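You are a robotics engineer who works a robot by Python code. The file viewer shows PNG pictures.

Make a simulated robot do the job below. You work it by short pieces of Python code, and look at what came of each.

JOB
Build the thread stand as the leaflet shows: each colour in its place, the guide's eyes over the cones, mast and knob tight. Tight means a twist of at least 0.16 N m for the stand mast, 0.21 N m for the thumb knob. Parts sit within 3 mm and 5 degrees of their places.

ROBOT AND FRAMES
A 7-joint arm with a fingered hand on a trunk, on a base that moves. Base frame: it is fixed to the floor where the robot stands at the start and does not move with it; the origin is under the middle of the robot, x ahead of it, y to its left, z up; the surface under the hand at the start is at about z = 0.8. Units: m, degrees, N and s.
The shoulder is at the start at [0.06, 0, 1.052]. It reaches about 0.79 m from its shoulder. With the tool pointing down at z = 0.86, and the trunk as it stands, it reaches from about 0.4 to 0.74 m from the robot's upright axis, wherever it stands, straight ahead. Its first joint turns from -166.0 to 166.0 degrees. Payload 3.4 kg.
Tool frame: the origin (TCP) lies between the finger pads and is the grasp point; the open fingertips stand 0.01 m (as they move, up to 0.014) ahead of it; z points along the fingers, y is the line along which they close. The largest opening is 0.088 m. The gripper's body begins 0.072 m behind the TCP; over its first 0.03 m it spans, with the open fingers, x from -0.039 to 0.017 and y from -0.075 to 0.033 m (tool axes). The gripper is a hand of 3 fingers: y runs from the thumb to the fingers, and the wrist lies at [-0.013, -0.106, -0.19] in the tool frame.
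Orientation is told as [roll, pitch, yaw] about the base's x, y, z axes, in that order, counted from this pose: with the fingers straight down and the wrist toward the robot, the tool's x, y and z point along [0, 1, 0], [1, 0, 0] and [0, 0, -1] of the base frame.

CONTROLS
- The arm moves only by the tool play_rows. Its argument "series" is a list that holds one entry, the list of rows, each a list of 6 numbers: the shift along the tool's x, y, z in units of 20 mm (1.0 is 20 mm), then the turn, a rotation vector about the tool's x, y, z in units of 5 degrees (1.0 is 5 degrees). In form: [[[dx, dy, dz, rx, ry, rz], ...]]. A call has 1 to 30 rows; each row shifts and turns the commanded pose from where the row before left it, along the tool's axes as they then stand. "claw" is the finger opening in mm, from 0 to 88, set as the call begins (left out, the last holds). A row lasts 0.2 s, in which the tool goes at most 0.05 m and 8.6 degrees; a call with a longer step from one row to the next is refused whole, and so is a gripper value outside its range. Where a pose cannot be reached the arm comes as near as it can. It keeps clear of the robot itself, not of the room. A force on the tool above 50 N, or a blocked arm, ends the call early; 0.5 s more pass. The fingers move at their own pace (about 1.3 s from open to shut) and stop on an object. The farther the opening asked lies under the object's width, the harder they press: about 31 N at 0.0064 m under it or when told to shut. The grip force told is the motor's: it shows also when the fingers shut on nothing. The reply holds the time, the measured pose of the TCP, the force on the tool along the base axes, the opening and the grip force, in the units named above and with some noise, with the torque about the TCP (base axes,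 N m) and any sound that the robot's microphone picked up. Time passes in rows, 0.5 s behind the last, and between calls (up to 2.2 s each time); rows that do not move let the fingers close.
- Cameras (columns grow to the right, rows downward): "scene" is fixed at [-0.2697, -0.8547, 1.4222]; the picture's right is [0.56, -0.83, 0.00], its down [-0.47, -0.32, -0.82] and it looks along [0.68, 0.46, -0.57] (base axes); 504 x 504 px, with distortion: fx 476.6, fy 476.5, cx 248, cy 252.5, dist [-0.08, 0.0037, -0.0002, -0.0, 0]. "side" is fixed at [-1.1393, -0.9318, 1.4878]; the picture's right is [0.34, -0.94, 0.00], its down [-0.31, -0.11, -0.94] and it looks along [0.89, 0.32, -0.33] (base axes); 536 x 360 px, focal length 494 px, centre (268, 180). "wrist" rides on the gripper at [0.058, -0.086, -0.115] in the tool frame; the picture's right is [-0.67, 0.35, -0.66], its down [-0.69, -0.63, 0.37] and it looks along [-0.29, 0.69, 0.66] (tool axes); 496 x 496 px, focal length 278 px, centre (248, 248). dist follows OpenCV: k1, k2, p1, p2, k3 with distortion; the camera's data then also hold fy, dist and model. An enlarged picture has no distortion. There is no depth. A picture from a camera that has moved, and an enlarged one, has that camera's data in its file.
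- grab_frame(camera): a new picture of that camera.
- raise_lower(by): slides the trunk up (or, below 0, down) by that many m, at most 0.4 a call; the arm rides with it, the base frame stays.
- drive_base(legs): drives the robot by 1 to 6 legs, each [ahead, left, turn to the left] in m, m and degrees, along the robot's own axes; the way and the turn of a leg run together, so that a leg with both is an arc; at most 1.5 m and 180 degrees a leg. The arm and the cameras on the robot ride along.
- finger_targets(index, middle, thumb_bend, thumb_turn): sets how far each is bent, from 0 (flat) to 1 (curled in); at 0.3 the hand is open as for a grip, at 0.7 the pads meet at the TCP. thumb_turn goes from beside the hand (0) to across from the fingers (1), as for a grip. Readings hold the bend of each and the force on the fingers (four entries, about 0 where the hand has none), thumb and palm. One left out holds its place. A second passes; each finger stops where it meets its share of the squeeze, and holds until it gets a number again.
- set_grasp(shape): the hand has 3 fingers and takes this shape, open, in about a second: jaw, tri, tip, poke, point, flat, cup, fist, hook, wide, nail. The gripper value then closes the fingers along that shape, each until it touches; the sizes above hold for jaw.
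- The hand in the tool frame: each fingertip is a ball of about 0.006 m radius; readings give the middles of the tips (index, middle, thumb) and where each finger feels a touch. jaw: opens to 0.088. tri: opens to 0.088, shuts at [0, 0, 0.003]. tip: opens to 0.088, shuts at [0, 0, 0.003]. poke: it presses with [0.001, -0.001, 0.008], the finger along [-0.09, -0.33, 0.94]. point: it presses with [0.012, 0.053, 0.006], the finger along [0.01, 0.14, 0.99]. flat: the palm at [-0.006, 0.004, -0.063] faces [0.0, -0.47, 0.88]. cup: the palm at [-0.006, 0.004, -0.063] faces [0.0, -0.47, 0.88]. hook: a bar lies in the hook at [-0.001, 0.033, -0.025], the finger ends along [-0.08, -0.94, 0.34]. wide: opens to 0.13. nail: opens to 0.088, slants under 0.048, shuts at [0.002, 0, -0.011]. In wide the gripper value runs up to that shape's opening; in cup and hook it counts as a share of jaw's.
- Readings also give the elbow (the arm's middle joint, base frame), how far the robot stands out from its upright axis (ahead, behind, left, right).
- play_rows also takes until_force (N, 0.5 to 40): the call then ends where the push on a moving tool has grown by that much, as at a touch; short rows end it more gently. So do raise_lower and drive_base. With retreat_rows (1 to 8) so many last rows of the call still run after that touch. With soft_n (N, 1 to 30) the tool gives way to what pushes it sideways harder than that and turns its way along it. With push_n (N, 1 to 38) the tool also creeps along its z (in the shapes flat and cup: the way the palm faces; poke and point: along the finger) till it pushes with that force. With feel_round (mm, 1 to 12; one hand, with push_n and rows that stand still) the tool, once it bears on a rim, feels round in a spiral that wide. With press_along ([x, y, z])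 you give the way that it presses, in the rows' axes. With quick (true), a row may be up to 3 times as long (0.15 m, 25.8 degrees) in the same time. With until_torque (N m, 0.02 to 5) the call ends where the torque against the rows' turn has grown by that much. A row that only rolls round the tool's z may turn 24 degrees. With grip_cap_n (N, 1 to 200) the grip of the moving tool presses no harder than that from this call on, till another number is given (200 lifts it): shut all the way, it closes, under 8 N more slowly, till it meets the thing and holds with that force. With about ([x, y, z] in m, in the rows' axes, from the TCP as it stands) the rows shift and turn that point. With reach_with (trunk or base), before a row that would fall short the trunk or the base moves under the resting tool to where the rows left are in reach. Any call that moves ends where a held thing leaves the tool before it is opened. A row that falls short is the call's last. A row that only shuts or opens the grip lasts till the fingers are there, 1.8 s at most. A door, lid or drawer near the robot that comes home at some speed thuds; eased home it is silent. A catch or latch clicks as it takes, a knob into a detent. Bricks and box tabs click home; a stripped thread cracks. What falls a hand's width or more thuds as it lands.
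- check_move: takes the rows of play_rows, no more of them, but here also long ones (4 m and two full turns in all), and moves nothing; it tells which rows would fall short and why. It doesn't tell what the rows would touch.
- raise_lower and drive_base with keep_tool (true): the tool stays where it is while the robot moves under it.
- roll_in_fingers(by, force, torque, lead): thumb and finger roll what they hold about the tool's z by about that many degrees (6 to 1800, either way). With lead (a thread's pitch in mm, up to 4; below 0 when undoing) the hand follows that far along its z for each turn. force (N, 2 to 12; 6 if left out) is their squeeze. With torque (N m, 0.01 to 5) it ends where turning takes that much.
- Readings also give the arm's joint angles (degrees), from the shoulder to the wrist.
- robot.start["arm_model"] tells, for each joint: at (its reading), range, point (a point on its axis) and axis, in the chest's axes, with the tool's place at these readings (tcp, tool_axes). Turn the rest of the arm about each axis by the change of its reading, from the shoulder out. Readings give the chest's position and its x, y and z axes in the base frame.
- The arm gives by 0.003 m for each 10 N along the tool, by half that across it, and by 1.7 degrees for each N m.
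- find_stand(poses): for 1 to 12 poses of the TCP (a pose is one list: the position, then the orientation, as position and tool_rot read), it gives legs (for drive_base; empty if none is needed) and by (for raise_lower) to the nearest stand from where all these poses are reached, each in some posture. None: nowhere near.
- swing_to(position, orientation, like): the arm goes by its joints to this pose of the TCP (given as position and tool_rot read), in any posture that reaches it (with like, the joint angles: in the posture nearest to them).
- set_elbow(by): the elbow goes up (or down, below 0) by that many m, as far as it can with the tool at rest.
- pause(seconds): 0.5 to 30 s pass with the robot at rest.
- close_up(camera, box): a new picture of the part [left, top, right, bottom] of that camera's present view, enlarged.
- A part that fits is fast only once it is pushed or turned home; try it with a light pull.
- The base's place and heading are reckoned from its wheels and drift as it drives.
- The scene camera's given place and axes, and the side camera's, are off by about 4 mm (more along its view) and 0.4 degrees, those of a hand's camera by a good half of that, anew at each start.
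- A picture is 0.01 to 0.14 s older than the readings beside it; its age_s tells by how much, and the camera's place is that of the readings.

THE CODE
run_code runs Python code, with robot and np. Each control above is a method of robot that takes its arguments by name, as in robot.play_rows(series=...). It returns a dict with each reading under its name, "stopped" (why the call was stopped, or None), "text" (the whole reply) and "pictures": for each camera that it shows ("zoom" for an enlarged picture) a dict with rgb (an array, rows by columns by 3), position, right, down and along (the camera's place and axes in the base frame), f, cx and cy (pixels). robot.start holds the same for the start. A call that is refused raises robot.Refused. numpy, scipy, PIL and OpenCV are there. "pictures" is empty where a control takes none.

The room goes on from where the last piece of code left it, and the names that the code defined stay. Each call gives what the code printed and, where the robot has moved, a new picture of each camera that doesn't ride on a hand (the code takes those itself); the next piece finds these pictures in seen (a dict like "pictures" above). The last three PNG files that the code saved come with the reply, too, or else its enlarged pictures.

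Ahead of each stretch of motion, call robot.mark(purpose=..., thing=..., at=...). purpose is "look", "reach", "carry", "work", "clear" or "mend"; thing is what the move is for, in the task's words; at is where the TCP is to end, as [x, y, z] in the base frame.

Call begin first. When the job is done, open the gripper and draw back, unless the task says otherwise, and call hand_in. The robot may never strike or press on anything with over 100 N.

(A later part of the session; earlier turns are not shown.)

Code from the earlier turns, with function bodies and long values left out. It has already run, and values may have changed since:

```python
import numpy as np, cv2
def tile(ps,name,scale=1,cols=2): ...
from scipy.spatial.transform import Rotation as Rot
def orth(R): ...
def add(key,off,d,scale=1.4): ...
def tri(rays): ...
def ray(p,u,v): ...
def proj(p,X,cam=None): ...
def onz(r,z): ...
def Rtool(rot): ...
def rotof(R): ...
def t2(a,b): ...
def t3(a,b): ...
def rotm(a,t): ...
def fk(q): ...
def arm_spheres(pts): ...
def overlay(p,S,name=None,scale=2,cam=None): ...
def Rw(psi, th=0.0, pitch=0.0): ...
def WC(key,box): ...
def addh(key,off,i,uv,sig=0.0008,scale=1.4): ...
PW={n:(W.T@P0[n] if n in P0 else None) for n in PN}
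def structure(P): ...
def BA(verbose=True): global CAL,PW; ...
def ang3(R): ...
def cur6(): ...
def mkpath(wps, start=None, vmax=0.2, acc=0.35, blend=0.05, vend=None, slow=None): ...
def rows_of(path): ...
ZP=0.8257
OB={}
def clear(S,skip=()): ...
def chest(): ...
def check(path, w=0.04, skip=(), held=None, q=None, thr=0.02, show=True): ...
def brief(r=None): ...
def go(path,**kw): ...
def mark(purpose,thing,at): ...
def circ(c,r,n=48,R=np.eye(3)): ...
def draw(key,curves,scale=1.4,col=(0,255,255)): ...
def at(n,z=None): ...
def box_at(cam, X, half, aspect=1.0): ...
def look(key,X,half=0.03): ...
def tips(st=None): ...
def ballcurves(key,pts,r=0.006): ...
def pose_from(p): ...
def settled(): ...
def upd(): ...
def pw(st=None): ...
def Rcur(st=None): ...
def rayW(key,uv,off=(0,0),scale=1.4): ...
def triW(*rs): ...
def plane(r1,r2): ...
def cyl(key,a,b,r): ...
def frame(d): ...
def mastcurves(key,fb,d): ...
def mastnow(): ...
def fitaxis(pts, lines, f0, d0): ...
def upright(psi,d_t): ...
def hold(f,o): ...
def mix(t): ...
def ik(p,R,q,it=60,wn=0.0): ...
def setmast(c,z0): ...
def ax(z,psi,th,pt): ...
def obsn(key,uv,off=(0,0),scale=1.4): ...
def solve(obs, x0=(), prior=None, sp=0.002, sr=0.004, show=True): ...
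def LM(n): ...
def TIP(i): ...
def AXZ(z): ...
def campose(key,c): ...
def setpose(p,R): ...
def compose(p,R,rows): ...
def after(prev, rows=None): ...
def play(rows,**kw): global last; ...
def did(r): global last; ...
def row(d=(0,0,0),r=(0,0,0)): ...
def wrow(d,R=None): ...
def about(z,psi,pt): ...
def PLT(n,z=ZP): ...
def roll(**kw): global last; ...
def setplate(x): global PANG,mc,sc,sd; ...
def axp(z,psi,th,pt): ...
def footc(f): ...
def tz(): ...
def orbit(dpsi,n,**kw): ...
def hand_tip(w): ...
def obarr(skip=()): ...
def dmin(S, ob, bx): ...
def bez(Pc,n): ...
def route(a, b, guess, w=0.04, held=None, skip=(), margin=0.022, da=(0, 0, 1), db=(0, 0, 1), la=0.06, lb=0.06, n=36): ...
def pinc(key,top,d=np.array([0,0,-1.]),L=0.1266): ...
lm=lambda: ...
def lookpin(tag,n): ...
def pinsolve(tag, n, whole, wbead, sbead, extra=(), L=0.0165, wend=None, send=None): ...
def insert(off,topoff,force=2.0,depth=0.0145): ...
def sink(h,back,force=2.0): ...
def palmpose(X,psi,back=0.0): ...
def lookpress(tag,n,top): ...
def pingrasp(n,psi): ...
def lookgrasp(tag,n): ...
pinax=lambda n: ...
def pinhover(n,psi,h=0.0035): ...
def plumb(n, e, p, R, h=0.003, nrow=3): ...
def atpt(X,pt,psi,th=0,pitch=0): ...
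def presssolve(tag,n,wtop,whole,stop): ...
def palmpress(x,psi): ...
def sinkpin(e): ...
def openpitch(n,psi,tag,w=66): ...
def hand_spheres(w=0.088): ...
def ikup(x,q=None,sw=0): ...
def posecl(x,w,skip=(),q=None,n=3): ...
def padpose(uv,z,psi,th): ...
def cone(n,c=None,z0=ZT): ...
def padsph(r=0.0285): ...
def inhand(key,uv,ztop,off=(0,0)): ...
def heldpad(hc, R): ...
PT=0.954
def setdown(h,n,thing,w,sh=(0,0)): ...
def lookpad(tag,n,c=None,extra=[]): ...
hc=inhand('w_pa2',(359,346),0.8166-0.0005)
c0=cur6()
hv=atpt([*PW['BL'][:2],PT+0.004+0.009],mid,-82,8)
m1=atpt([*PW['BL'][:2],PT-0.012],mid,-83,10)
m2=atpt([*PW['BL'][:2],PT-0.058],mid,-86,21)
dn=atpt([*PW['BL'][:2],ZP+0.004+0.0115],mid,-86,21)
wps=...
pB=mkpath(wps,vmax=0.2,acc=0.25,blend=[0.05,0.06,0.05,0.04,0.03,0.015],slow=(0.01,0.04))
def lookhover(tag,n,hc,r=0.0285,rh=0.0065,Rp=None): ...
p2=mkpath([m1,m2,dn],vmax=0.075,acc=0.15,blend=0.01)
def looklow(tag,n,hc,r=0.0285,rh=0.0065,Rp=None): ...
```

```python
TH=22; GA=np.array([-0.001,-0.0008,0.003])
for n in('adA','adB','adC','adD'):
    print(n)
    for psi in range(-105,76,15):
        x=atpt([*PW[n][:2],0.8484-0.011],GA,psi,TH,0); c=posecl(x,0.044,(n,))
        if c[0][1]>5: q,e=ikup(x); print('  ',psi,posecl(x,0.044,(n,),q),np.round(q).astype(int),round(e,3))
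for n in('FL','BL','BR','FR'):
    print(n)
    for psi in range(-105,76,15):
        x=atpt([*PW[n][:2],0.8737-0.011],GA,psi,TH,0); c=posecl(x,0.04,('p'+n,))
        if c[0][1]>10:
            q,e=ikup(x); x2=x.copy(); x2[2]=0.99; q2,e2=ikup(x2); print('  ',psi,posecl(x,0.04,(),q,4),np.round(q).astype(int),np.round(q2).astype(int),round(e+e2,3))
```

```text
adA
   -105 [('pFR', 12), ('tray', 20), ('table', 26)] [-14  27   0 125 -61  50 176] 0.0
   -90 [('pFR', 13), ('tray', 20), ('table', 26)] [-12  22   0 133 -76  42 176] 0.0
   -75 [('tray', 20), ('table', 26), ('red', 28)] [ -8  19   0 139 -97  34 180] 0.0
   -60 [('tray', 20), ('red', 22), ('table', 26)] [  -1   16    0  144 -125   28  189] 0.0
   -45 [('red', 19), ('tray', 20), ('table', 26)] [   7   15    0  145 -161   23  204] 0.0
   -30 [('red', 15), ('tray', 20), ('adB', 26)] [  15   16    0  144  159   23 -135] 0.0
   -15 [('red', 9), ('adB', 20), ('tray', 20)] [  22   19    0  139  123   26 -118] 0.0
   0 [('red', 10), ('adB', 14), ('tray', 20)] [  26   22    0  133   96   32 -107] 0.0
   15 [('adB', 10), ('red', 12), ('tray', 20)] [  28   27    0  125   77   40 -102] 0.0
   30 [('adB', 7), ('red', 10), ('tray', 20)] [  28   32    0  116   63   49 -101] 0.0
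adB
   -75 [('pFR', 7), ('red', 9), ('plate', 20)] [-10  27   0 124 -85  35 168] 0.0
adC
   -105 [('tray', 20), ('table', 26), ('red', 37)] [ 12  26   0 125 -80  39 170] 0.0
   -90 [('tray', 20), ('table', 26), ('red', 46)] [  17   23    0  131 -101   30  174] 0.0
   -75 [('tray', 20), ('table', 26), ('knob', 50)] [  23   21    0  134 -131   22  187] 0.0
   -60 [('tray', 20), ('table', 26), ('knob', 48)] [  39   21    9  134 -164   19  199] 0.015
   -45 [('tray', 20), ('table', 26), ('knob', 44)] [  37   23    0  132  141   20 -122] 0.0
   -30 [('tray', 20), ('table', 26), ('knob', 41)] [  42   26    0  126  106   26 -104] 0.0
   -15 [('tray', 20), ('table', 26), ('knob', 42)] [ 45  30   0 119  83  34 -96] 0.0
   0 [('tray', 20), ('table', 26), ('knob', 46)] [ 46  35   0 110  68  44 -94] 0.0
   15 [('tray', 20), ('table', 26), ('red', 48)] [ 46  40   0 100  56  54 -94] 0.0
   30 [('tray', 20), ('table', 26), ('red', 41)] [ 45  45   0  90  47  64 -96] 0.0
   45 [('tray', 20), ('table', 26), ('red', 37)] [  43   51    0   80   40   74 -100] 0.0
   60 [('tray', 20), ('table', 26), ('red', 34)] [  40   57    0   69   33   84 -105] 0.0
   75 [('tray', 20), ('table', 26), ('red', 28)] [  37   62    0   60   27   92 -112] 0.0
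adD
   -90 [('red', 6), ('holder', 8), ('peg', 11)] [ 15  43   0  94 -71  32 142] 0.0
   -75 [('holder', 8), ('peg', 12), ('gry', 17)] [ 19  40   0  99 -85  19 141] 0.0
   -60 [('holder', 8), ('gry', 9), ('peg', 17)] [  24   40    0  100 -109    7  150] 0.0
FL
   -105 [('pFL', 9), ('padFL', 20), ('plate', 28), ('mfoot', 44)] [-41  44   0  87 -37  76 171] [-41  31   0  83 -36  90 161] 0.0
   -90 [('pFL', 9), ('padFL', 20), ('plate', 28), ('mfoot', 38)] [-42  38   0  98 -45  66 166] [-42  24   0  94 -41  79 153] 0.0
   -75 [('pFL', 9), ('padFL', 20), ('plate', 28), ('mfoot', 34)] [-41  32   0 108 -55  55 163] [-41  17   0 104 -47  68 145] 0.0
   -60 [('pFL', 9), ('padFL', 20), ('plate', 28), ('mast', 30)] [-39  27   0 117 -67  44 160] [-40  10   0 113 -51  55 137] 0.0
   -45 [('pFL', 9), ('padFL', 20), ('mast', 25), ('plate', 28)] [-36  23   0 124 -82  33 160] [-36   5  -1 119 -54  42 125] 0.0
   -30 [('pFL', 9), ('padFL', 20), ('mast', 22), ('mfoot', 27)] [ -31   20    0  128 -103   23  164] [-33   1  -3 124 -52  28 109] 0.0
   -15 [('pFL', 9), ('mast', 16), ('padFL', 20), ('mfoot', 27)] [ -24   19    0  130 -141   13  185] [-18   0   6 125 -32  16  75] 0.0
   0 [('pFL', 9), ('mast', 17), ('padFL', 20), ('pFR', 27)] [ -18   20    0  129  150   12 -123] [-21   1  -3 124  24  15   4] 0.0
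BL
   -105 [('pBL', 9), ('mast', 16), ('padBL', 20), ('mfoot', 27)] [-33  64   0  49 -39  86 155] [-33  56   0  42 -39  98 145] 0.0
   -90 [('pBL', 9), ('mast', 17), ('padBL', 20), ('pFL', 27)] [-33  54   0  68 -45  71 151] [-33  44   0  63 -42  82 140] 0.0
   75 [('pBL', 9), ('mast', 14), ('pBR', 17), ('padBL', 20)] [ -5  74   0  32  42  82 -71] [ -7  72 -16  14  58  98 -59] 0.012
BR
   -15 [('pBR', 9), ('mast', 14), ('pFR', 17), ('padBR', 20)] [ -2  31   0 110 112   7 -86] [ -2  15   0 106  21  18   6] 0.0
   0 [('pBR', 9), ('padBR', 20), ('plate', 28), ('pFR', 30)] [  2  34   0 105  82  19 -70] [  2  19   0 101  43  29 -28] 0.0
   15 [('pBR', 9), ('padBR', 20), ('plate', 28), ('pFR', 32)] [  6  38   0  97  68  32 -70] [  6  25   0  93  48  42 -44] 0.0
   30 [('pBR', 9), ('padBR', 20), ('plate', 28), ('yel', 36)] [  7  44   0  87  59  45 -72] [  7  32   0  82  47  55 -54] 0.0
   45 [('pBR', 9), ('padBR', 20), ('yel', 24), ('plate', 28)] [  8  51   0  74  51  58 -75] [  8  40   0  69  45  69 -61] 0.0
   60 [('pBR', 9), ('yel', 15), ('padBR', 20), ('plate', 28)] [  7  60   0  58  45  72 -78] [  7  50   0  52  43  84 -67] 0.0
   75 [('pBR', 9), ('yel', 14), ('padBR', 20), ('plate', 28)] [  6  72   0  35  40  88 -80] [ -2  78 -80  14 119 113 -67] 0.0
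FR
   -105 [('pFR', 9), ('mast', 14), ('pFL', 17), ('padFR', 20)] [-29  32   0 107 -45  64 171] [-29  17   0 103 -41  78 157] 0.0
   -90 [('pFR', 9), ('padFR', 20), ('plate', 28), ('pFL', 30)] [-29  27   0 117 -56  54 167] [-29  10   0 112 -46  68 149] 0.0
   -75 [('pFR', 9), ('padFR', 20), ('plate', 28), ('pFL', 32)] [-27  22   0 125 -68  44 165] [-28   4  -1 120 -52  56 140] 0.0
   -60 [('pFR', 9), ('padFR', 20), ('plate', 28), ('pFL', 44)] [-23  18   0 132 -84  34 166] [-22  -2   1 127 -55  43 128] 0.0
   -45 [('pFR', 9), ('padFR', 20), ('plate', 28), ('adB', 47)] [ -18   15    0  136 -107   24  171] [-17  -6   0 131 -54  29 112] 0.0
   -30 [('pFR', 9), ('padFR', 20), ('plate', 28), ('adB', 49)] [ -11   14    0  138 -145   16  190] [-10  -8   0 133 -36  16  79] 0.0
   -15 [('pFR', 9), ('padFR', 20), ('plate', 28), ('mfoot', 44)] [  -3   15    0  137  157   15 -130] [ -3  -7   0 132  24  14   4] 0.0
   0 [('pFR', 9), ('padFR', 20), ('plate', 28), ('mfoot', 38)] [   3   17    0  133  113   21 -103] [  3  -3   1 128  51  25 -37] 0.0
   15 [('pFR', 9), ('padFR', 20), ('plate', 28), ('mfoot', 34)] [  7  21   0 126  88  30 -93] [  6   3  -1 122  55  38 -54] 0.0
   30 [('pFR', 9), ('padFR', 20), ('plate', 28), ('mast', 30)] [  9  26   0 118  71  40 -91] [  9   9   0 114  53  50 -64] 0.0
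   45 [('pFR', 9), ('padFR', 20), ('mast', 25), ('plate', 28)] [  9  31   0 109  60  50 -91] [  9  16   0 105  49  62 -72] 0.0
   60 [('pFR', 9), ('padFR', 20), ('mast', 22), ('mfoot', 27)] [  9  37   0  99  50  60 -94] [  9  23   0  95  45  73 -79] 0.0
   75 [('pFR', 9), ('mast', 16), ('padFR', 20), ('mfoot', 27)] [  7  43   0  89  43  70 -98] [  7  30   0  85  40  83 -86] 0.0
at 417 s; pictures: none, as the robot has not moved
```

```python
for psi in list(range(-90,-39,5))+list(range(40,91,10)):
    x=atpt([*PW['adB'][:2],0.8484-0.011],GA,psi,TH,0); c=posecl(x,0.04,('adB','adA'))
    if c[0][1]>2: q,e=ikup(x); print('adB',psi,posecl(x,0.04,('adB','adA'),q),posecl(x,0.04,('adB',),q,1),np.round(q).astype(int),round(e,3))
for psi in range(-90,-54,5):
    x=atpt([*PW['adD'][:2],0.8484-0.010],GA,psi,TH,0); q,e=ikup(x); print('adD',psi,posecl(x,0.04,('adD',),q,4),np.round(q).astype(int))
for psi in (-80,-70,-60):
  for sw in (-0.1,0,0.1,0.18):
    x=atpt([*PW['adA'][:2],0.8484-0.011],GA,psi,TH,0); q,e=ikup(x,sw=sw); print('adA',psi,sw,np.round(q).astype(int),round(e,3))
```

```text
adB -85 [('pFR', 4), ('red', 12), ('tray', 20)] [('pFR', 4)] [-12  30   0 119 -73  41 167] 0.0
adB -80 [('pFR', 11), ('red', 12), ('tray', 20)] [('pFR', 11)] [-11  28   0 122 -79  38 167] 0.0
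adB -75 [('pFR', 7), ('red', 9), ('tray', 20)] [('pFR', 7)] [-10  27   0 124 -85  35 168] 0.0
adB -70 [('pFR', 4), ('red', 7), ('tray', 20)] [('pFR', 4)] [ -8  26   0 126 -92  32 170] 0.0
adB -65 [('pFR', 3), ('red', 5), ('tray', 20)] [('pFR', 3)] [  -6   25    0  128 -100   29  172] 0.0
adB -60 [('pFR', 3), ('red', 3), ('tray', 20)] [('pFR', 3)] [  -4   24    0  129 -109   26  175] 0.0
adB -55 [('red', 3), ('pFR', 6), ('tray', 20)] [('red', 3)] [  -2   24    0  130 -119   23  179] 0.0
adB -50 [('red', 3), ('pFR', 11), ('tray', 20)] [('red', 3)] [   0   23    0  131 -131   21  184] 0.0
adB -45 [('red', 4), ('pFR', 16), ('tray', 20)] [('red', 4)] [   2   23    0  131 -144   19  192] 0.0
adB -40 [('red', 6), ('tray', 20), ('holder', 22)] [('red', 6)] [   4   23    0  131 -159   17  201] 0.0
adB 90 [('red', 10), ('plate', 18), ('tray', 20)] [('red', 10)] [  14   63    0   58   31   90 -105] 0.0
adD -90 [('red', 7), ('holder', 9), ('peg', 13), ('tray', 21)] [ 15  43   0  94 -71  32 141]
adD -85 [('holder', 9), ('red', 10), ('peg', 13), ('gry', 21)] [ 17  42   0  96 -75  28 141]
adD -80 [('holder', 9), ('peg', 13), ('red', 14), ('gry', 20)] [ 18  41   0  98 -79  23 140]
adD -75 [('holder', 9), ('peg', 14), ('gry', 18), ('red', 19)] [ 19  40   0  99 -84  19 140]
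adD -70 [('holder', 9), ('peg', 15), ('gry', 15), ('tray', 21)] [ 21  40   0 100 -90  15 141]
adD -65 [('holder', 9), ('gry', 13), ('peg', 17), ('tray', 21)] [ 23  40   0 100 -97  11 143]
adD -60 [('holder', 9), ('gry', 11), ('peg', 18), ('tray', 21)] [  24   40    0  101 -108    7  149]
adD -55 [('gry', 9), ('holder', 9), ('peg', 20), ('tray', 21)] [  26   40    0  100 -141    3  177]
adA -80 -0.1 [  41   31   51  137 -100   57  176] 0.0
adA -80 0 [ -9  20   0 137 -89  37 178] 0.0
adA -80 0.1 [-60  31 -51 137 -70  17 170] 0.0
adA -80 0.18 [-77  50 -69 137  37   9  74] 0.0
adA -70 -0.1 [  48   29   54  141 -110   51  173] 0.0
adA -70 0 [  -6   18    0  141 -105   32  182] 0.0
adA -70 0.1 [ -59   29  -54  141 -108   12  198] 0.0
adA -70 0.18 [-76  49 -70 141 116   8 -15] 0.0
adA -60 -0.1 [  55   28   55  144 -121   45  170] 0.0
adA -60 0 [  -1   16    0  144 -125   28  189] 0.0
adA -60 0.1 [ -57   28  -56  144 -156   14  234] 0.0
adA -60 0.18 [-73  48 -71 144 140  17 -49] 0.0
at 417 s; pictures: none, as the robot has not moved
```

```python
c0=cur6(); g=atpt([*PW['adD'][:2],0.8484-0.010],GA,-72,TH,0); print(g)
wps=[[c0[0]-0.002,c0[1]+0.002,0.975,-84,19,0],[0.535,-0.045,0.99,-78,12,0],[0.47,-0.025,0.992,-64,8,0],[0.405,-0.10,0.992,-50,5,0],[0.415,-0.25,0.992,-50,8,0],[0.50,-0.43,0.98,-66,19,0],[g[0],g[1],0.93,-72,TH,0],g]
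pB=mkpath(wps,vmax=0.25,blend=[0.02,0.03,0.05,0.06,0.08,0.06,0.03],slow=(0.015,0.04)); print(np.round(pB,3),len(pB))
check(pB[:7],w=0.066,thr=0.03); q1=check(pB,w=0.044,thr=0.03)
print(robot.check_move(series=[rows_of(pB)[:30]])['text'])
```

```text
[  0.5425  -0.4757   0.8416 -72.      22.       0.    ]
[[  0.551  -0.078   0.846 -86.     21.      0.   ]
 [  0.551  -0.078   0.852 -85.895  20.895   0.   ]
 [  0.55   -0.078   0.873 -85.581  20.581   0.   ]
 [  0.55   -0.077   0.907 -85.057  20.057   0.   ]
 [  0.549  -0.077   0.946 -84.447  19.447   0.   ]
 [  0.548  -0.073   0.972 -83.546  18.458   0.   ]
 [  0.542  -0.06    0.983 -80.961  15.458   0.   ]
 [  0.528  -0.044   0.989 -76.592  11.924   0.   ]
 [  0.501  -0.035   0.991 -70.63    9.895   0.   ]
 [  0.472  -0.035   0.992 -64.362   8.205   0.   ]
 [  0.445  -0.054   0.992 -58.66    6.857   0.   ]
 [  0.422  -0.086   0.992 -53.551   5.856   0.   ]
 [  0.41   -0.123   0.992 -50.728   5.702   0.   ]
 [  0.41   -0.17    0.992 -50.      6.397   0.   ]
 [  0.415  -0.218   0.992 -50.506   7.601   0.   ]
 [  0.426  -0.265   0.99  -52.257   9.339   0.   ]
 [  0.442  -0.308   0.988 -55.149  11.534   0.   ]
 [  0.461  -0.348   0.985 -58.691  13.975   0.   ]
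 [  0.48   -0.388   0.983 -62.254  16.422   0.   ]
 [  0.501  -0.426   0.974 -65.894  18.768   0.   ]
 [  0.523  -0.455   0.953 -69.27   20.635   0.   ]
 [  0.538  -0.471   0.929 -71.397  21.698   0.   ]
 [  0.543  -0.476   0.896 -72.     22.      0.   ]
 [  0.543  -0.476   0.869 -72.     22.      0.   ]
 [  0.543  -0.476   0.855 -72.     22.      0.   ]
 [  0.543  -0.476   0.847 -72.     22.      0.   ]
 [  0.543  -0.476   0.842 -72.     22.      0.   ]] 27
rows 6 ikerr 0.0 qend [-57  51 -43  62  -8  75 115] margin 26.0 {'pBL': (6, 2), 'padBL': (6, 0), 'plate': (10, 0), 'mast': (19, 0), 'mfoot': (22, 0), 'pFL': (23, 0)}
rows 26 ikerr 0.0 qend [ -7  46 -33 100   9   3  60] margin 20.0 {'padBL': (2, 0), 'pBL': (6, 2), 'adD': (7, 25), 'holder': (9, 25), 'plate': (10, 0), 'peg': (14, 25), 'gry': (15, 25), 'mast': (20, 0), 'tray': (21, 25), 'red': (23, 25), 'pFL': (23, 0), 'mfoot': (24, 0), 'table': (27, 25), 'pFR': (29, 12)}
every row is in reach
fingertips at the last pose, as now bent (base frame): [[0.32, -0.688, 0.841], [0.306, -0.686, 0.835], [0.322, -0.609, 0.839]]
at 417 s; pictures: scene, side
```

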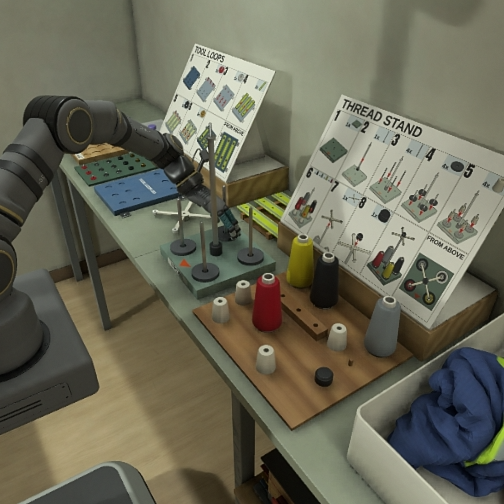

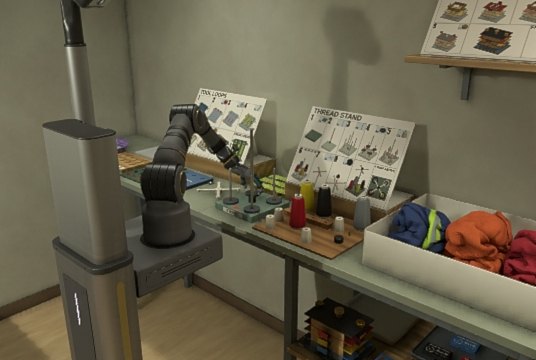

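```python
g=atpt([*PW['adD'][:2],0.8484-0.010],GA,-79,TH,0); pre=g.copy(); pre[2]=0.885
wps=[[c0[0]-0.002,c0[1]+0.002,0.975,-84,19,0],[0.535,-0.045,0.99,-78,12,0],[0.47,-0.025,0.992,-64,8,0],[0.405,-0.10,0.992,-50,5,0],[0.415,-0.25,0.992,-52,6,0],[0.50,-0.43,0.985,-72,17,0],[g[0],g[1],0.935,-79,TH,0],pre]
pB=mkpath(wps,vmax=0.25,blend=[0.02,0.03,0.05,0.06,0.08,0.06,0.03]); q1=check(pB,w=0.066,thr=0.03); check(np.array([pre,(pre+g)/2,g]),w=0.044,q=q1,thr=0.03)
def adc(c,R=np.eye(3)): return [circ(c,0.012,R=R),circ(c,0.0043,R=R),circ(c-R@[0,0,0.04],0.017,R=R)]
def lookad(tag,c,extra=[]):
    look('w_'+tag,c-[0,0,0.015],0.04); look('s_'+tag,c-[0,0,0.015],0.035); look('d_'+tag,c-[0,0,0.015],0.03)
    tile([draw(k,adc(c)+extra+ballcurves(k,tips())) for k in('w_'+tag,'s_'+tag,'d_'+tag)],'a.png')
mark('reach','adapter',g); go(pB); lookad('ad',PW['adD'])
```

```text
rows 24 ikerr 0.0 qend [-16  43 -43  99   5  13  72] margin 22.0 {'pBL': (6, 2), 'padBL': (6, 0), 'plate': (10, 0), 'gry': (17, 23), 'mast': (19, 0), 'mfoot': (22, 0), 'pFL': (23, 0), 'pFR': (28, 12)}
rows 2 ikerr 0.0 qend [-14  50 -41  98   7   8  73] margin 48.0 {'adD': (7, 1), 'holder': (9, 1), 'peg': (12, 1), 'red': (15, 1), 'gry': (18, 1), 'tray': (21, 1), 'table': (27, 1)}
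t 422.8 stop None pose [ 0.5424 -0.4757  0.885 ] [-79.  22.   0.] F [ 0.8  0.3 -0.1] T [-0.01 -0.01 -0.01] w 0.0658 gf 0.1 q [-4.9, 38.1, -28.7, 99.0, -33.1, 14.1, 103.1] chestz 1.0505
    finger forces: [0.0, 0.1, 0.0, 0.1, 0.1, 0.0]
    fingertips: [[0.0049, 0.0398, 0.0031], [-0.0105, 0.0395, 0.0033], [-0.0002, -0.0393, 0.0021]]
    joints allow a turn about the tool's z of: [90.0, -180.0]
    meas-believed mm [-1.  1.  1.] reading-believed [ 0.9  1.9 -1. ] deg [0.5 0.4 0.2]
at 423 s; pictures: scene, side, a.png
```

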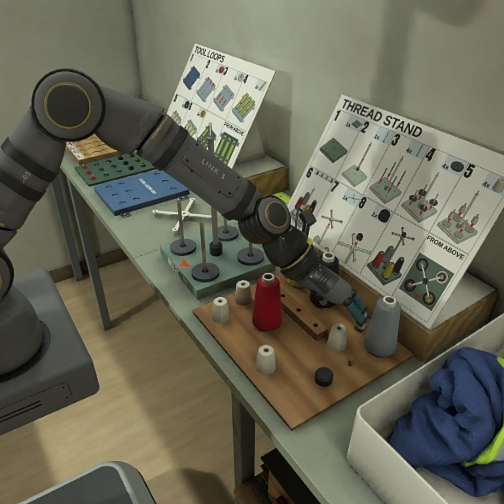

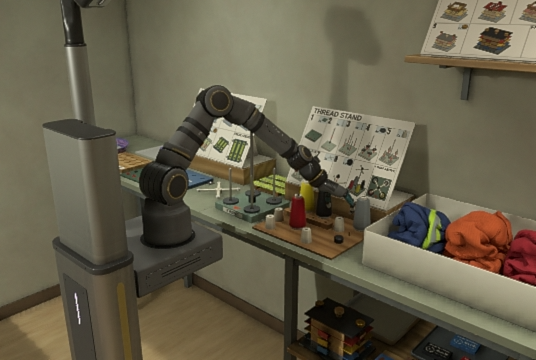

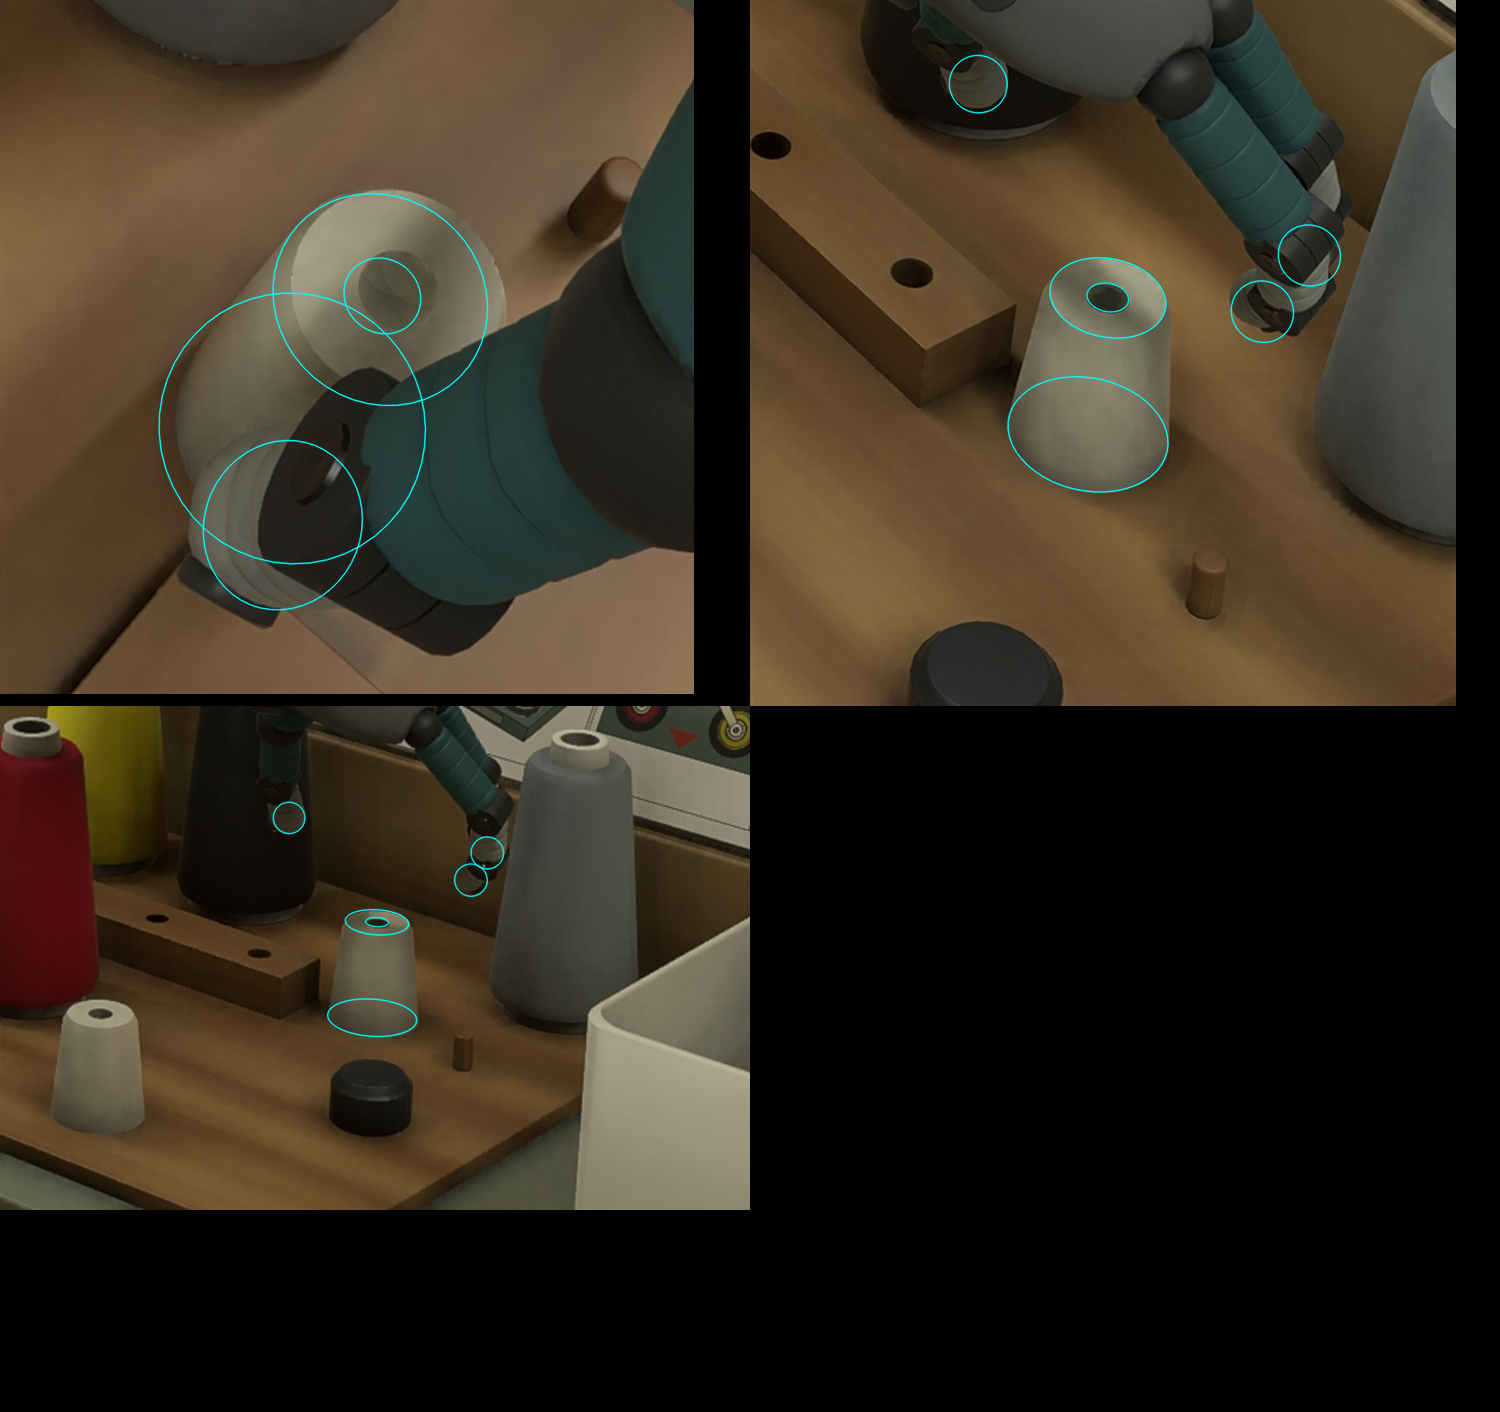

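```python
d=Rcur()@[0.0013,0,0]; d[2]=0; setpose(pw()+d,Rcur())
go(mkpath([g],vmax=0.07,acc=0.15),claw=44); play([row()]*2,claw=0,grip_cap_n=6); lookad('ad2',PW['adD']); OB.pop('adD',None)
```

```text
t 424.4 stop None pose [ 0.5424 -0.4757  0.8416] [-79.  22.   0.] F [-0.1  0.3 -0.4] T [ 0.01  0.   -0.02] w 0.0445 gf 0.0 q [-7.7, 45.9, -32.4, 98.7, -32.0, 8.1, 107.3] chestz 1.0505
    finger forces: [0.0, 0.1, 0.0, 0.0, 0.0, 0.0]
    fingertips: [[0.0049, 0.0279, 0.0028], [-0.0087, 0.028, 0.0033], [-0.0005, -0.0296, 0.0027]]
    joints allow a turn about the tool's z of: [100.0, -180.0]
    meas-believed mm [-0.8  0.  -0.7] reading-believed [-0.8  0.8 -0.2] deg [0.5 0.4 0.1]
t 426.5 stop None pose [ 0.5424 -0.4757  0.8416] [-79.  22.   0.] F [0.1 0.6 0.7] T [ 0.01  0.01 -0.04] w 0.0195 gf 4.6 q [-7.7, 45.9, -32.4, 98.7, -32.1, 8.1, 107.3] chestz 1.0505
    mean force: [-0.04, -0.22, 0.34]
    finger forces: [2.6, 2.2, 0.0, 0.1, 5.0, 0.0]
    fingertips: [[0.0045, 0.0156, 0.0038], [-0.0096, 0.0159, 0.0031], [-0.0002, -0.0185, 0.0029]]
    touch: [[0.0033, 0.0134, 0.0036], [-0.0088, 0.0124, 0.0043], [0.0, -0.0147, 0.0027]]
    joints allow a turn about the tool's z of: [100.0, -180.0]
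    meas-believed mm [-0.9 -0.1 -0.6] reading-believed [-0.9  0.6  0. ] deg [0.5 0.3 0.1]
at 426 s; pictures: scene, side, a.png
```

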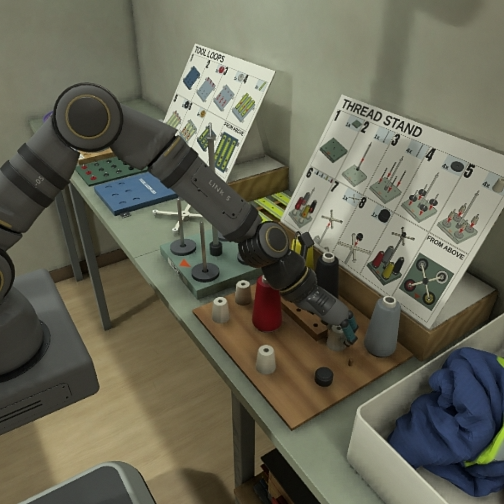

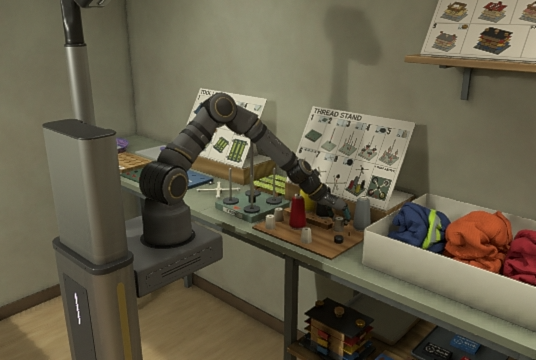

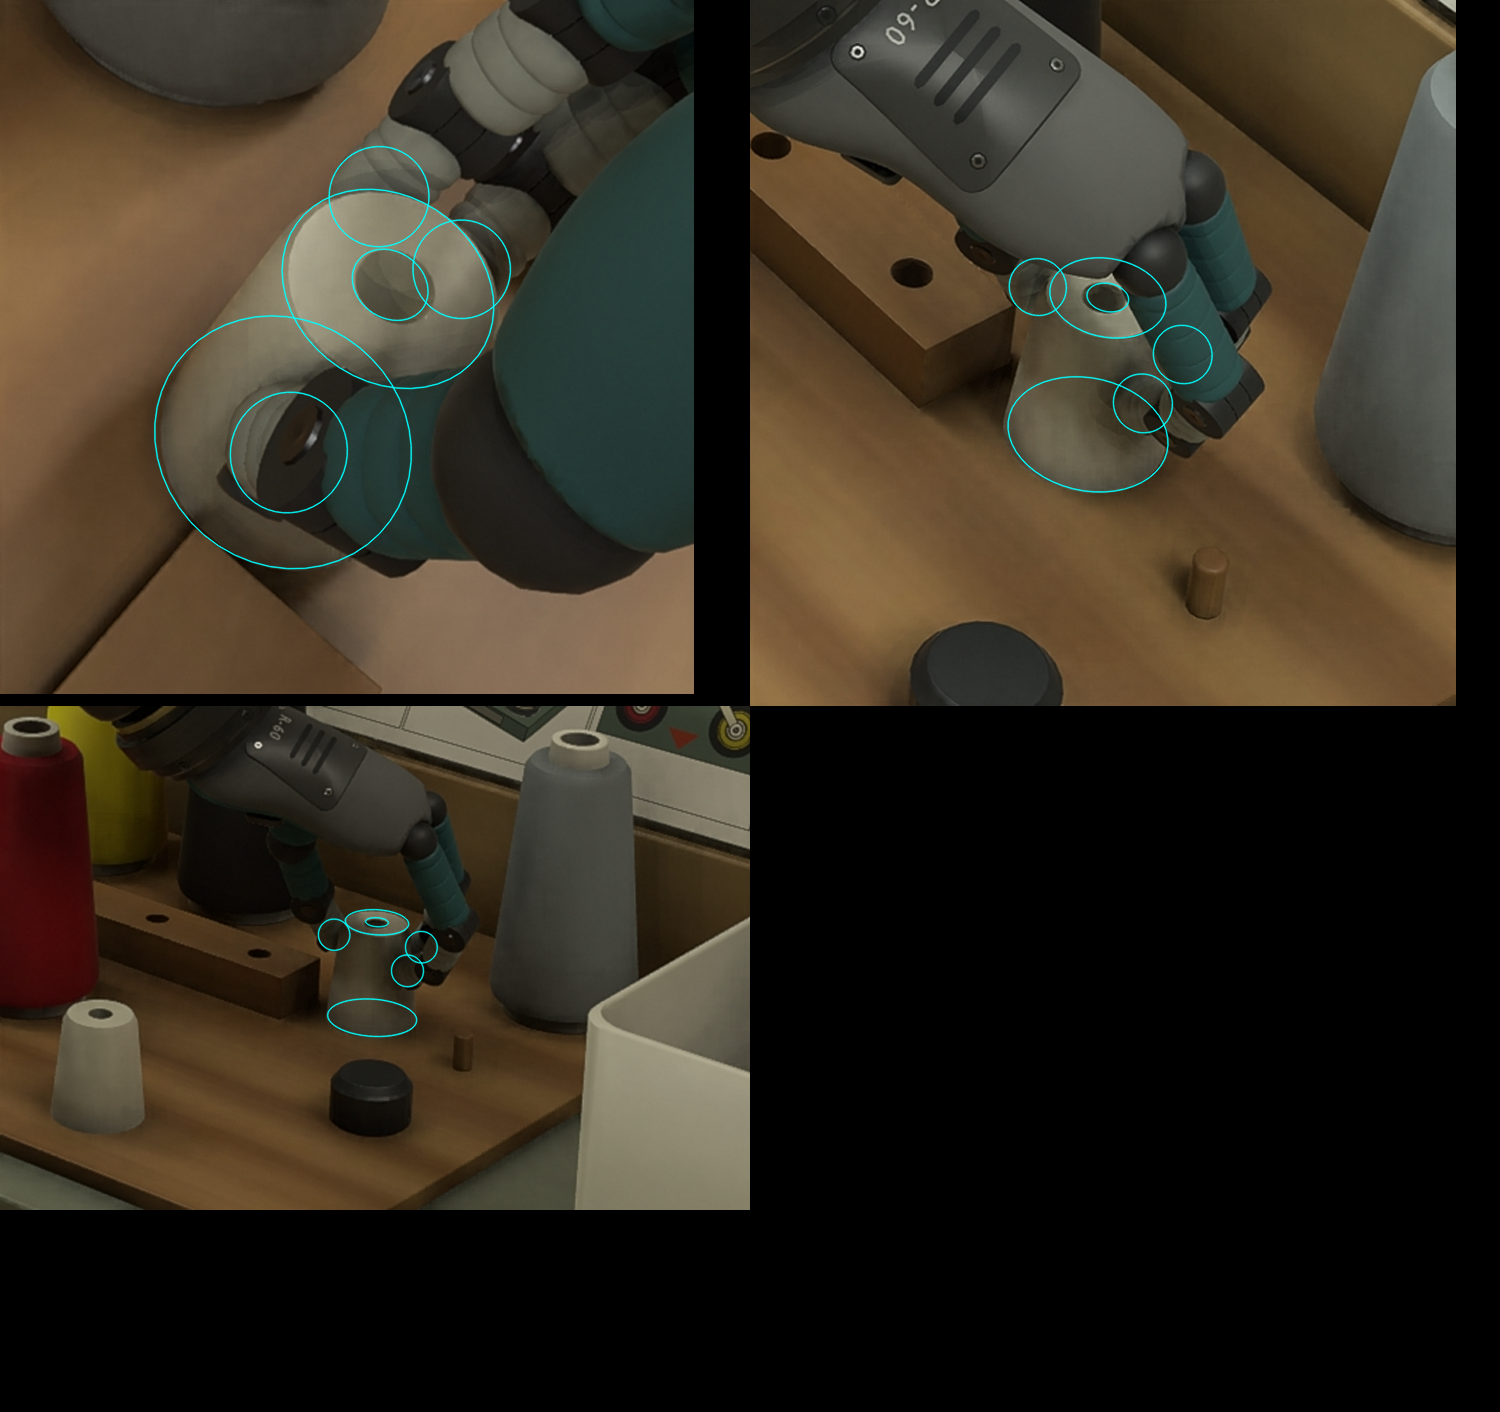

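```python
hc=inhand('w_ad2',(395,286),0.8484); print(hc*1000)
def heldad(hc,R):
    c=R@hc; return np.array([[*(c+[0,0,-0.01]),0.0135],[*(c+[0,0,-0.02]),0.015]]+[[*(c+[0.012*np.cos(a),0.012*np.sin(a),-0.035]),0.0055] for a in np.linspace(0,2*np.pi,8,endpoint=False)])
def adposes(n,psi,hc): return atpt([*PW[n][:2],PT+0.004+0.04],hc,psi,TH),atpt([*PW[n][:2],ZP+0.008+0.04],hc,psi,TH)
hv,dn=adposes('BL',-86,hc); c0=cur6()
wps=[[c0[0],c0[1],0.97,-79,TH,0],[0.49,-0.38,1.012,-68,14,0],[0.42,-0.25,1.018,-52,8,0],[0.415,-0.11,1.018,-52,8,0],[0.478,-0.03,1.016,-66,13,0],[0.537,-0.048,1.014,-80,19,0],[hv[0]-0.001,hv[1]+0.002,1.011,-86,TH,0],hv]
pB=mkpath(wps,vmax=0.22,acc=0.28,blend=[0.05,0.06,0.06,0.05,0.04,0.03,0.015],slow=(0.01,0.04)); print(len(pB))
q1=check(pB,w=0.024,held=heldad(hc,Rcur()),thr=0.035,skip=('tray','table'))
check(np.array([hv+(dn-hv)*s for s in np.linspace(0,1,6)]),w=0.04,q=q1,thr=0.03)
print(robot.check_move(series=[rows_of(pB)[:29]+rows_of(np.array([hv,dn]))])['text'])
```

```text
[ 2.2695 -0.7303 -6.4644]
27
rows 26 ikerr 0.0 qend [-59  49 -46  66 -10  71 122] margin 24.0 {'H:holder': (3, 0), 'H:pBL': (7, 25), 'holder': (11, 0), 'red': (17, 0), 'peg': (19, 0), 'mast': (19, 25), 'gry': (23, 0), 'H:pFL': (28, 17), 'pBL': (28, 25), 'mcol': (29, 23), 'H:gry': (29, 0), 'H:peg': (30, 0), 'H:pFR': (30, 13)}
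rows 5 ikerr 0.0 qend [-66  69 -58  71  12  59 120] margin 45.0 {'pBL': (8, 4), 'mast': (18, 0), 'padBL': (21, 4), 'pFL': (22, 4), 'plate': (29, 4)}
every row is in reach
fingertips at the last pose, as now bent (base frame): [[0.476, -0.303, 0.866], [0.463, -0.298, 0.861], [0.483, -0.268, 0.865]]
at 426 s; pictures: scene, side
```

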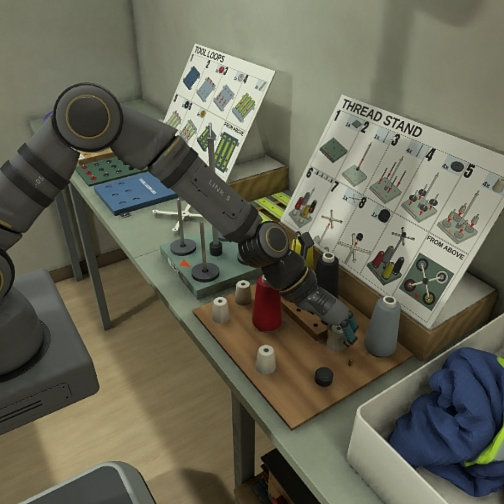

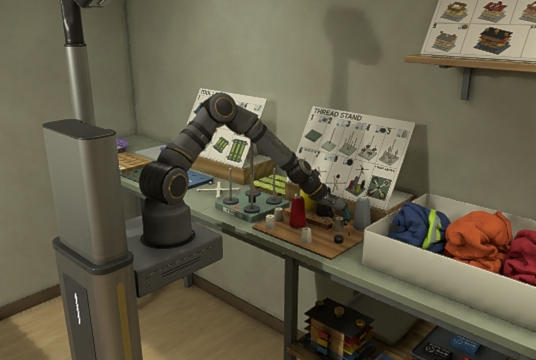

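```python
def lookadh(tag,n,hc):
    c=pw()+Rcur()@hc; top=np.r_[PW[n][:2],PT]; X=c-[0,0,0.03]
    look('w_'+tag,X,0.04); look('s_'+tag,X,0.03); look('d_'+tag,X,0.03)
    tile([draw(k,adc(c)+pinc(k,top,np.array([0,0,-1.]))+ballcurves(k,tips())) for k in('w_'+tag,'s_'+tag,'d_'+tag)],'a.png')
mark('carry','adapter',dn); go(pB); lookadh('ad3','BL',hc)
```

```text
t 432.2 stop None pose [ 0.5503 -0.08    0.9912] [-86.  22.   0.] F [-0.4  0.1  0.1] T [0.01 0.   0.  ] w 0.0203 gf 4.9 q [-33.4, 40.4, -0.3, 67.5, -43.3, 77.8, 138.1] chestz 1.0505
    finger forces: [2.6, 2.7, 0.1, 0.0, 5.2, 0.1]
    fingertips: [[0.0042, 0.016, 0.0031], [-0.009, 0.0158, 0.0042], [-0.0003, -0.0184, 0.0029]]
    touch: [[0.0015, 0.0126, 0.0029], [-0.0091, 0.0118, 0.0043], [-0.001, -0.0147, 0.0029]]
    joints allow a turn about the tool's z of: [40.0, -100.0]
    meas-believed mm [-2.8  0.1  1.2] reading-believed [-1.2  1.3  1.1] deg [0.5 0.6 0.1]
at 432 s; pictures: scene, side, a.png
```

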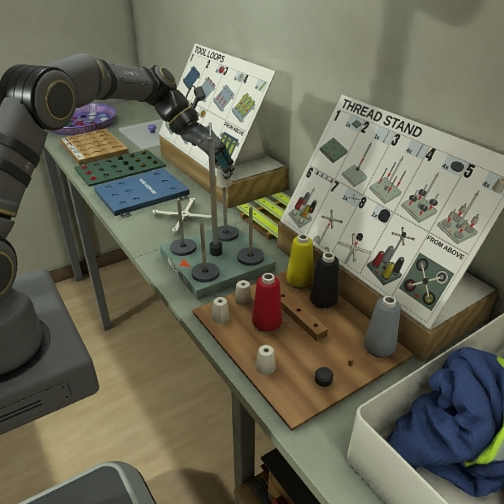

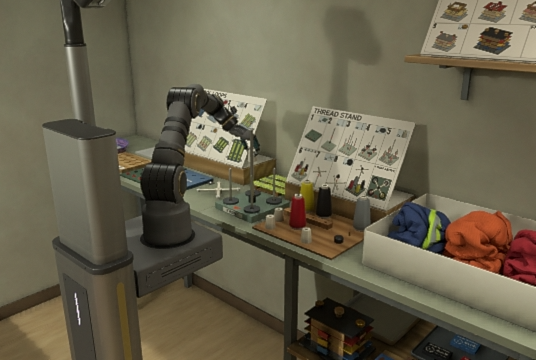

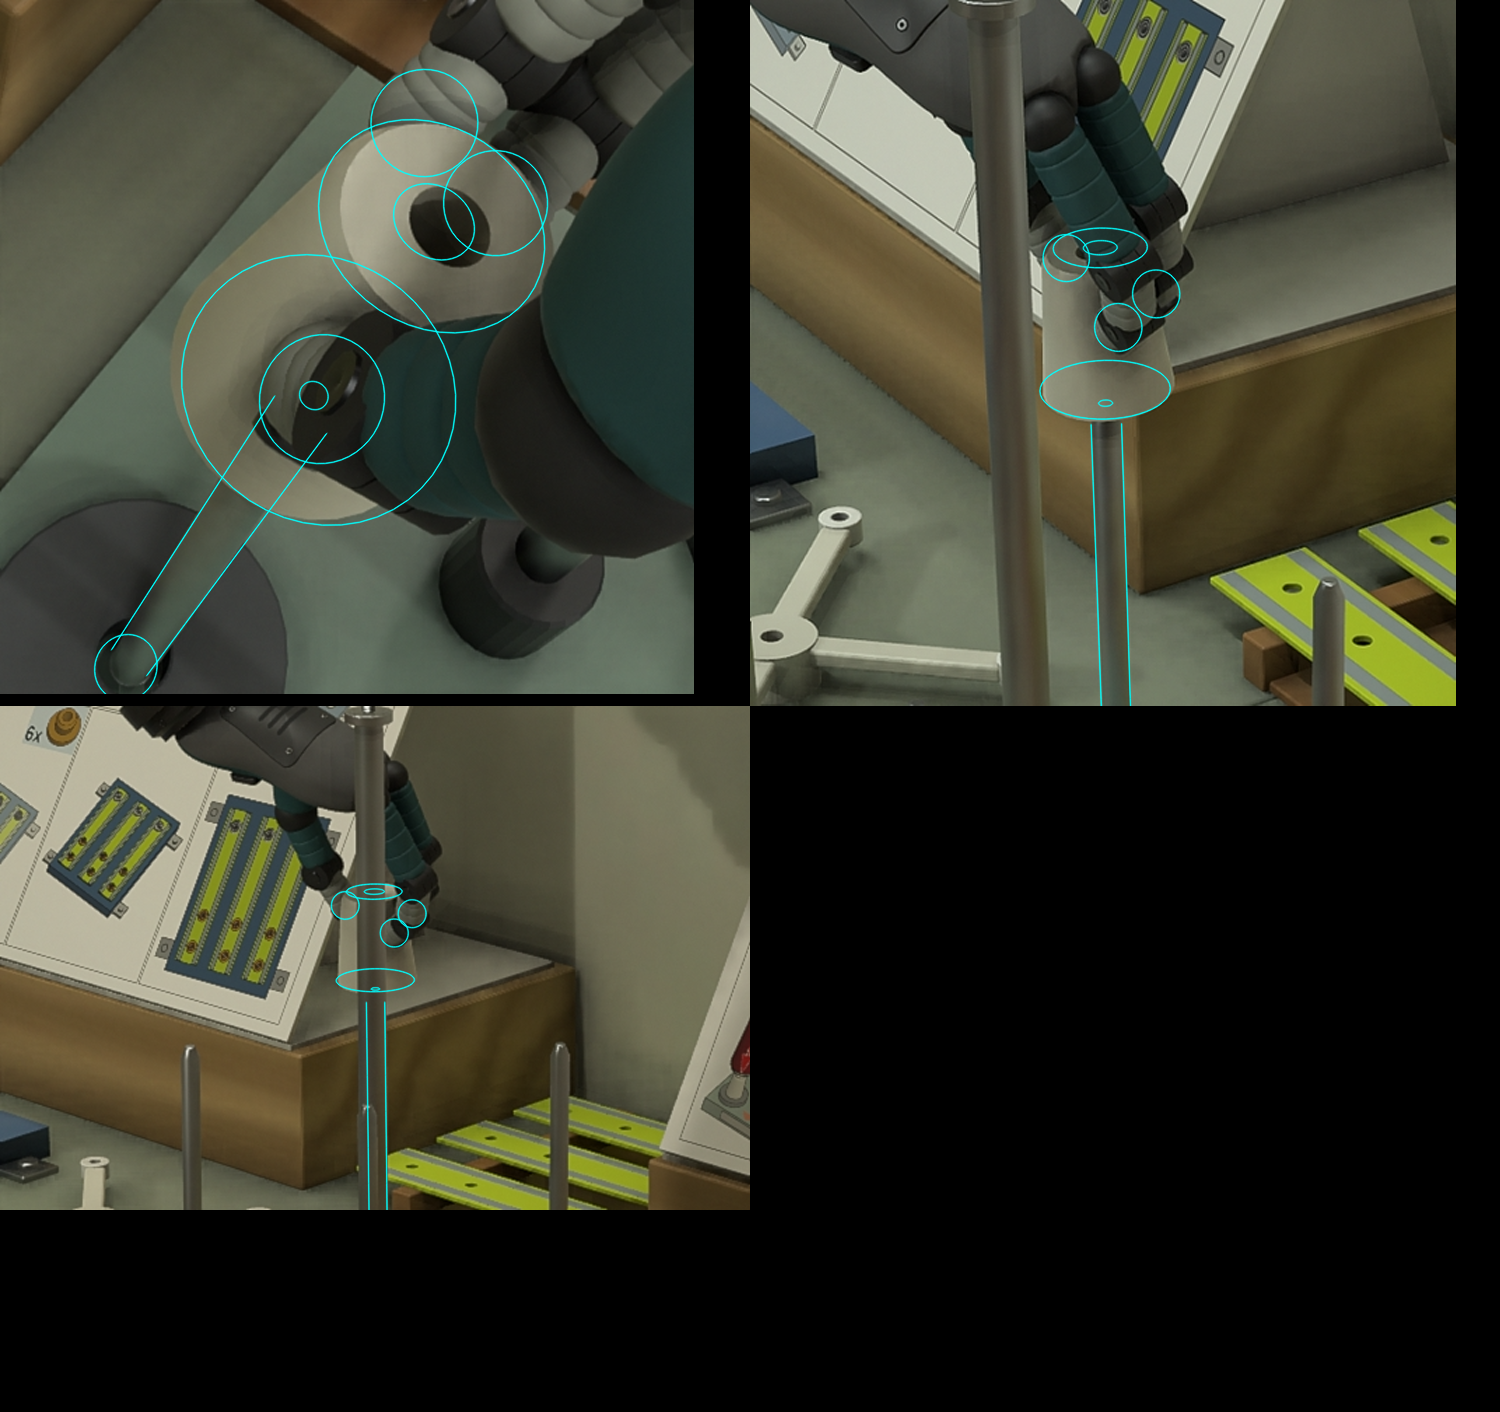

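```python
def adsolve(tag,n,wtop,wbot,sbot,stop=None,wpin=None,dbot=None):
    c=pw()+Rcur()@hc; T=lambda x,p,R:x[:3]; B=lambda x,p,R:x[3:6]
    ob=[(obsn('w_'+tag,wtop),T,1.5e-4),(obsn('w_'+tag,wbot),B,2.5e-4),(obsn('s_'+tag,sbot,(750,0)),B,3e-4)]
    if stop is not None: ob.append((obsn('s_'+tag,stop,(750,0)),T,5e-4))
    if dbot is not None: ob.append((obsn('d_'+tag,dbot,(0,706)),B,7e-4))
    if wpin is not None: ob.append((obsn('w_'+tag,wpin),pinax(n),5e-4))
    x,p,R=solve(ob,np.r_[c,c-[0,0,0.04]],prior=lambda x,p,R:np.r_[(np.linalg.norm(x[:3]-x[3:])-0.04)/3e-4,(R.T@(0.75*x[:3]+0.25*x[3:]-p)-(hc-Rcur().T@[0,0,0.01]))/0.001],sp=0.001,sr=0.003)
    top=np.r_[PW[n][:2],PT]; print('top',np.round((x[:3]-top)*1000,1),'bottom',np.round((x[3:]-top)*1000,1)); return x[:3],x[3:],p,R
T_,B_,p,R=adsolve('ad3','BL',(450,226),(309,386),(1108,391),wpin=(205,548))
```

```text
hand err mm [-0.2 -0.6 -0.5] deg [-0.01  0.03 -0.  ] res [-0.  -0.  -0.  -0.1 -0.1 -0.   0.2]
top [-1.8 -1.6 43. ] bottom [1.  0.5 3.1]
at 432 s; pictures: none, as the robot has not moved
```

```python
def adthread(n,T_,B_,p,R,depth=0.022):
    setpose(p,R); d=(B_-T_)/np.linalg.norm(B_-T_); ax=np.cross(d,[0,0,-1.]); D=Rot.from_rotvec(ax).as_matrix()
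    bt=R.T@(B_-p); R1=D@R; top=np.r_[PW[n][:2],PT]
    a=cur6(); b=np.r_[top+[0,0,0.0015]-R1@bt,ang3(R1)]; c=b.copy(); c[2]-=depth+0.0015; print(np.round(b,4))
    path=np.array([a,a+(b-a)*0.3,a+(b-a)*0.8,b]+[b+(c-b)*s for s in np.linspace(0,1,6)[1:]])
    go(path,until_force=3); return R1.T@(R1@bt+[0,0,0.03])
gp=adthread('BL',T_,B_,p,R); hc=gp+Rcur().T@[0,0,0.01]; lookadh('ad4','BL',hc)
```

```text
[  0.5514  -0.0794   0.9891 -85.0469  17.7446  -2.8036]
t 434.8 stop None pose [ 0.5514 -0.0794  0.9656] [-85.   17.7  -2.8] F [-0.1 -0.5  0.5] T [-0.   -0.04  0.01] w 0.0195 gf 4.0 q [-33.6, 46.5, -0.5, 62.0, -42.7, 81.2, 135.3] chestz 1.0505
    finger forces: [2.5, 2.4, 0.0, 0.1, 4.7, 0.0]
    fingertips: [[0.0042, 0.016, 0.0031], [-0.009, 0.0158, 0.0042], [-0.0003, -0.0184, 0.0029]]
    touch: [[0.0025, 0.0113, 0.0024], [-0.0092, 0.0119, 0.0038], [-0.0002, -0.014, 0.0031]]
    joints allow a turn about the tool's z of: [30.0, -230.0]
    meas-believed mm [-3.6  1.5  0.6] reading-believed [-1.1  1.4  0.7] deg [0.2 0.5 0.3]
at 435 s; pictures: scene, side, a.png
```

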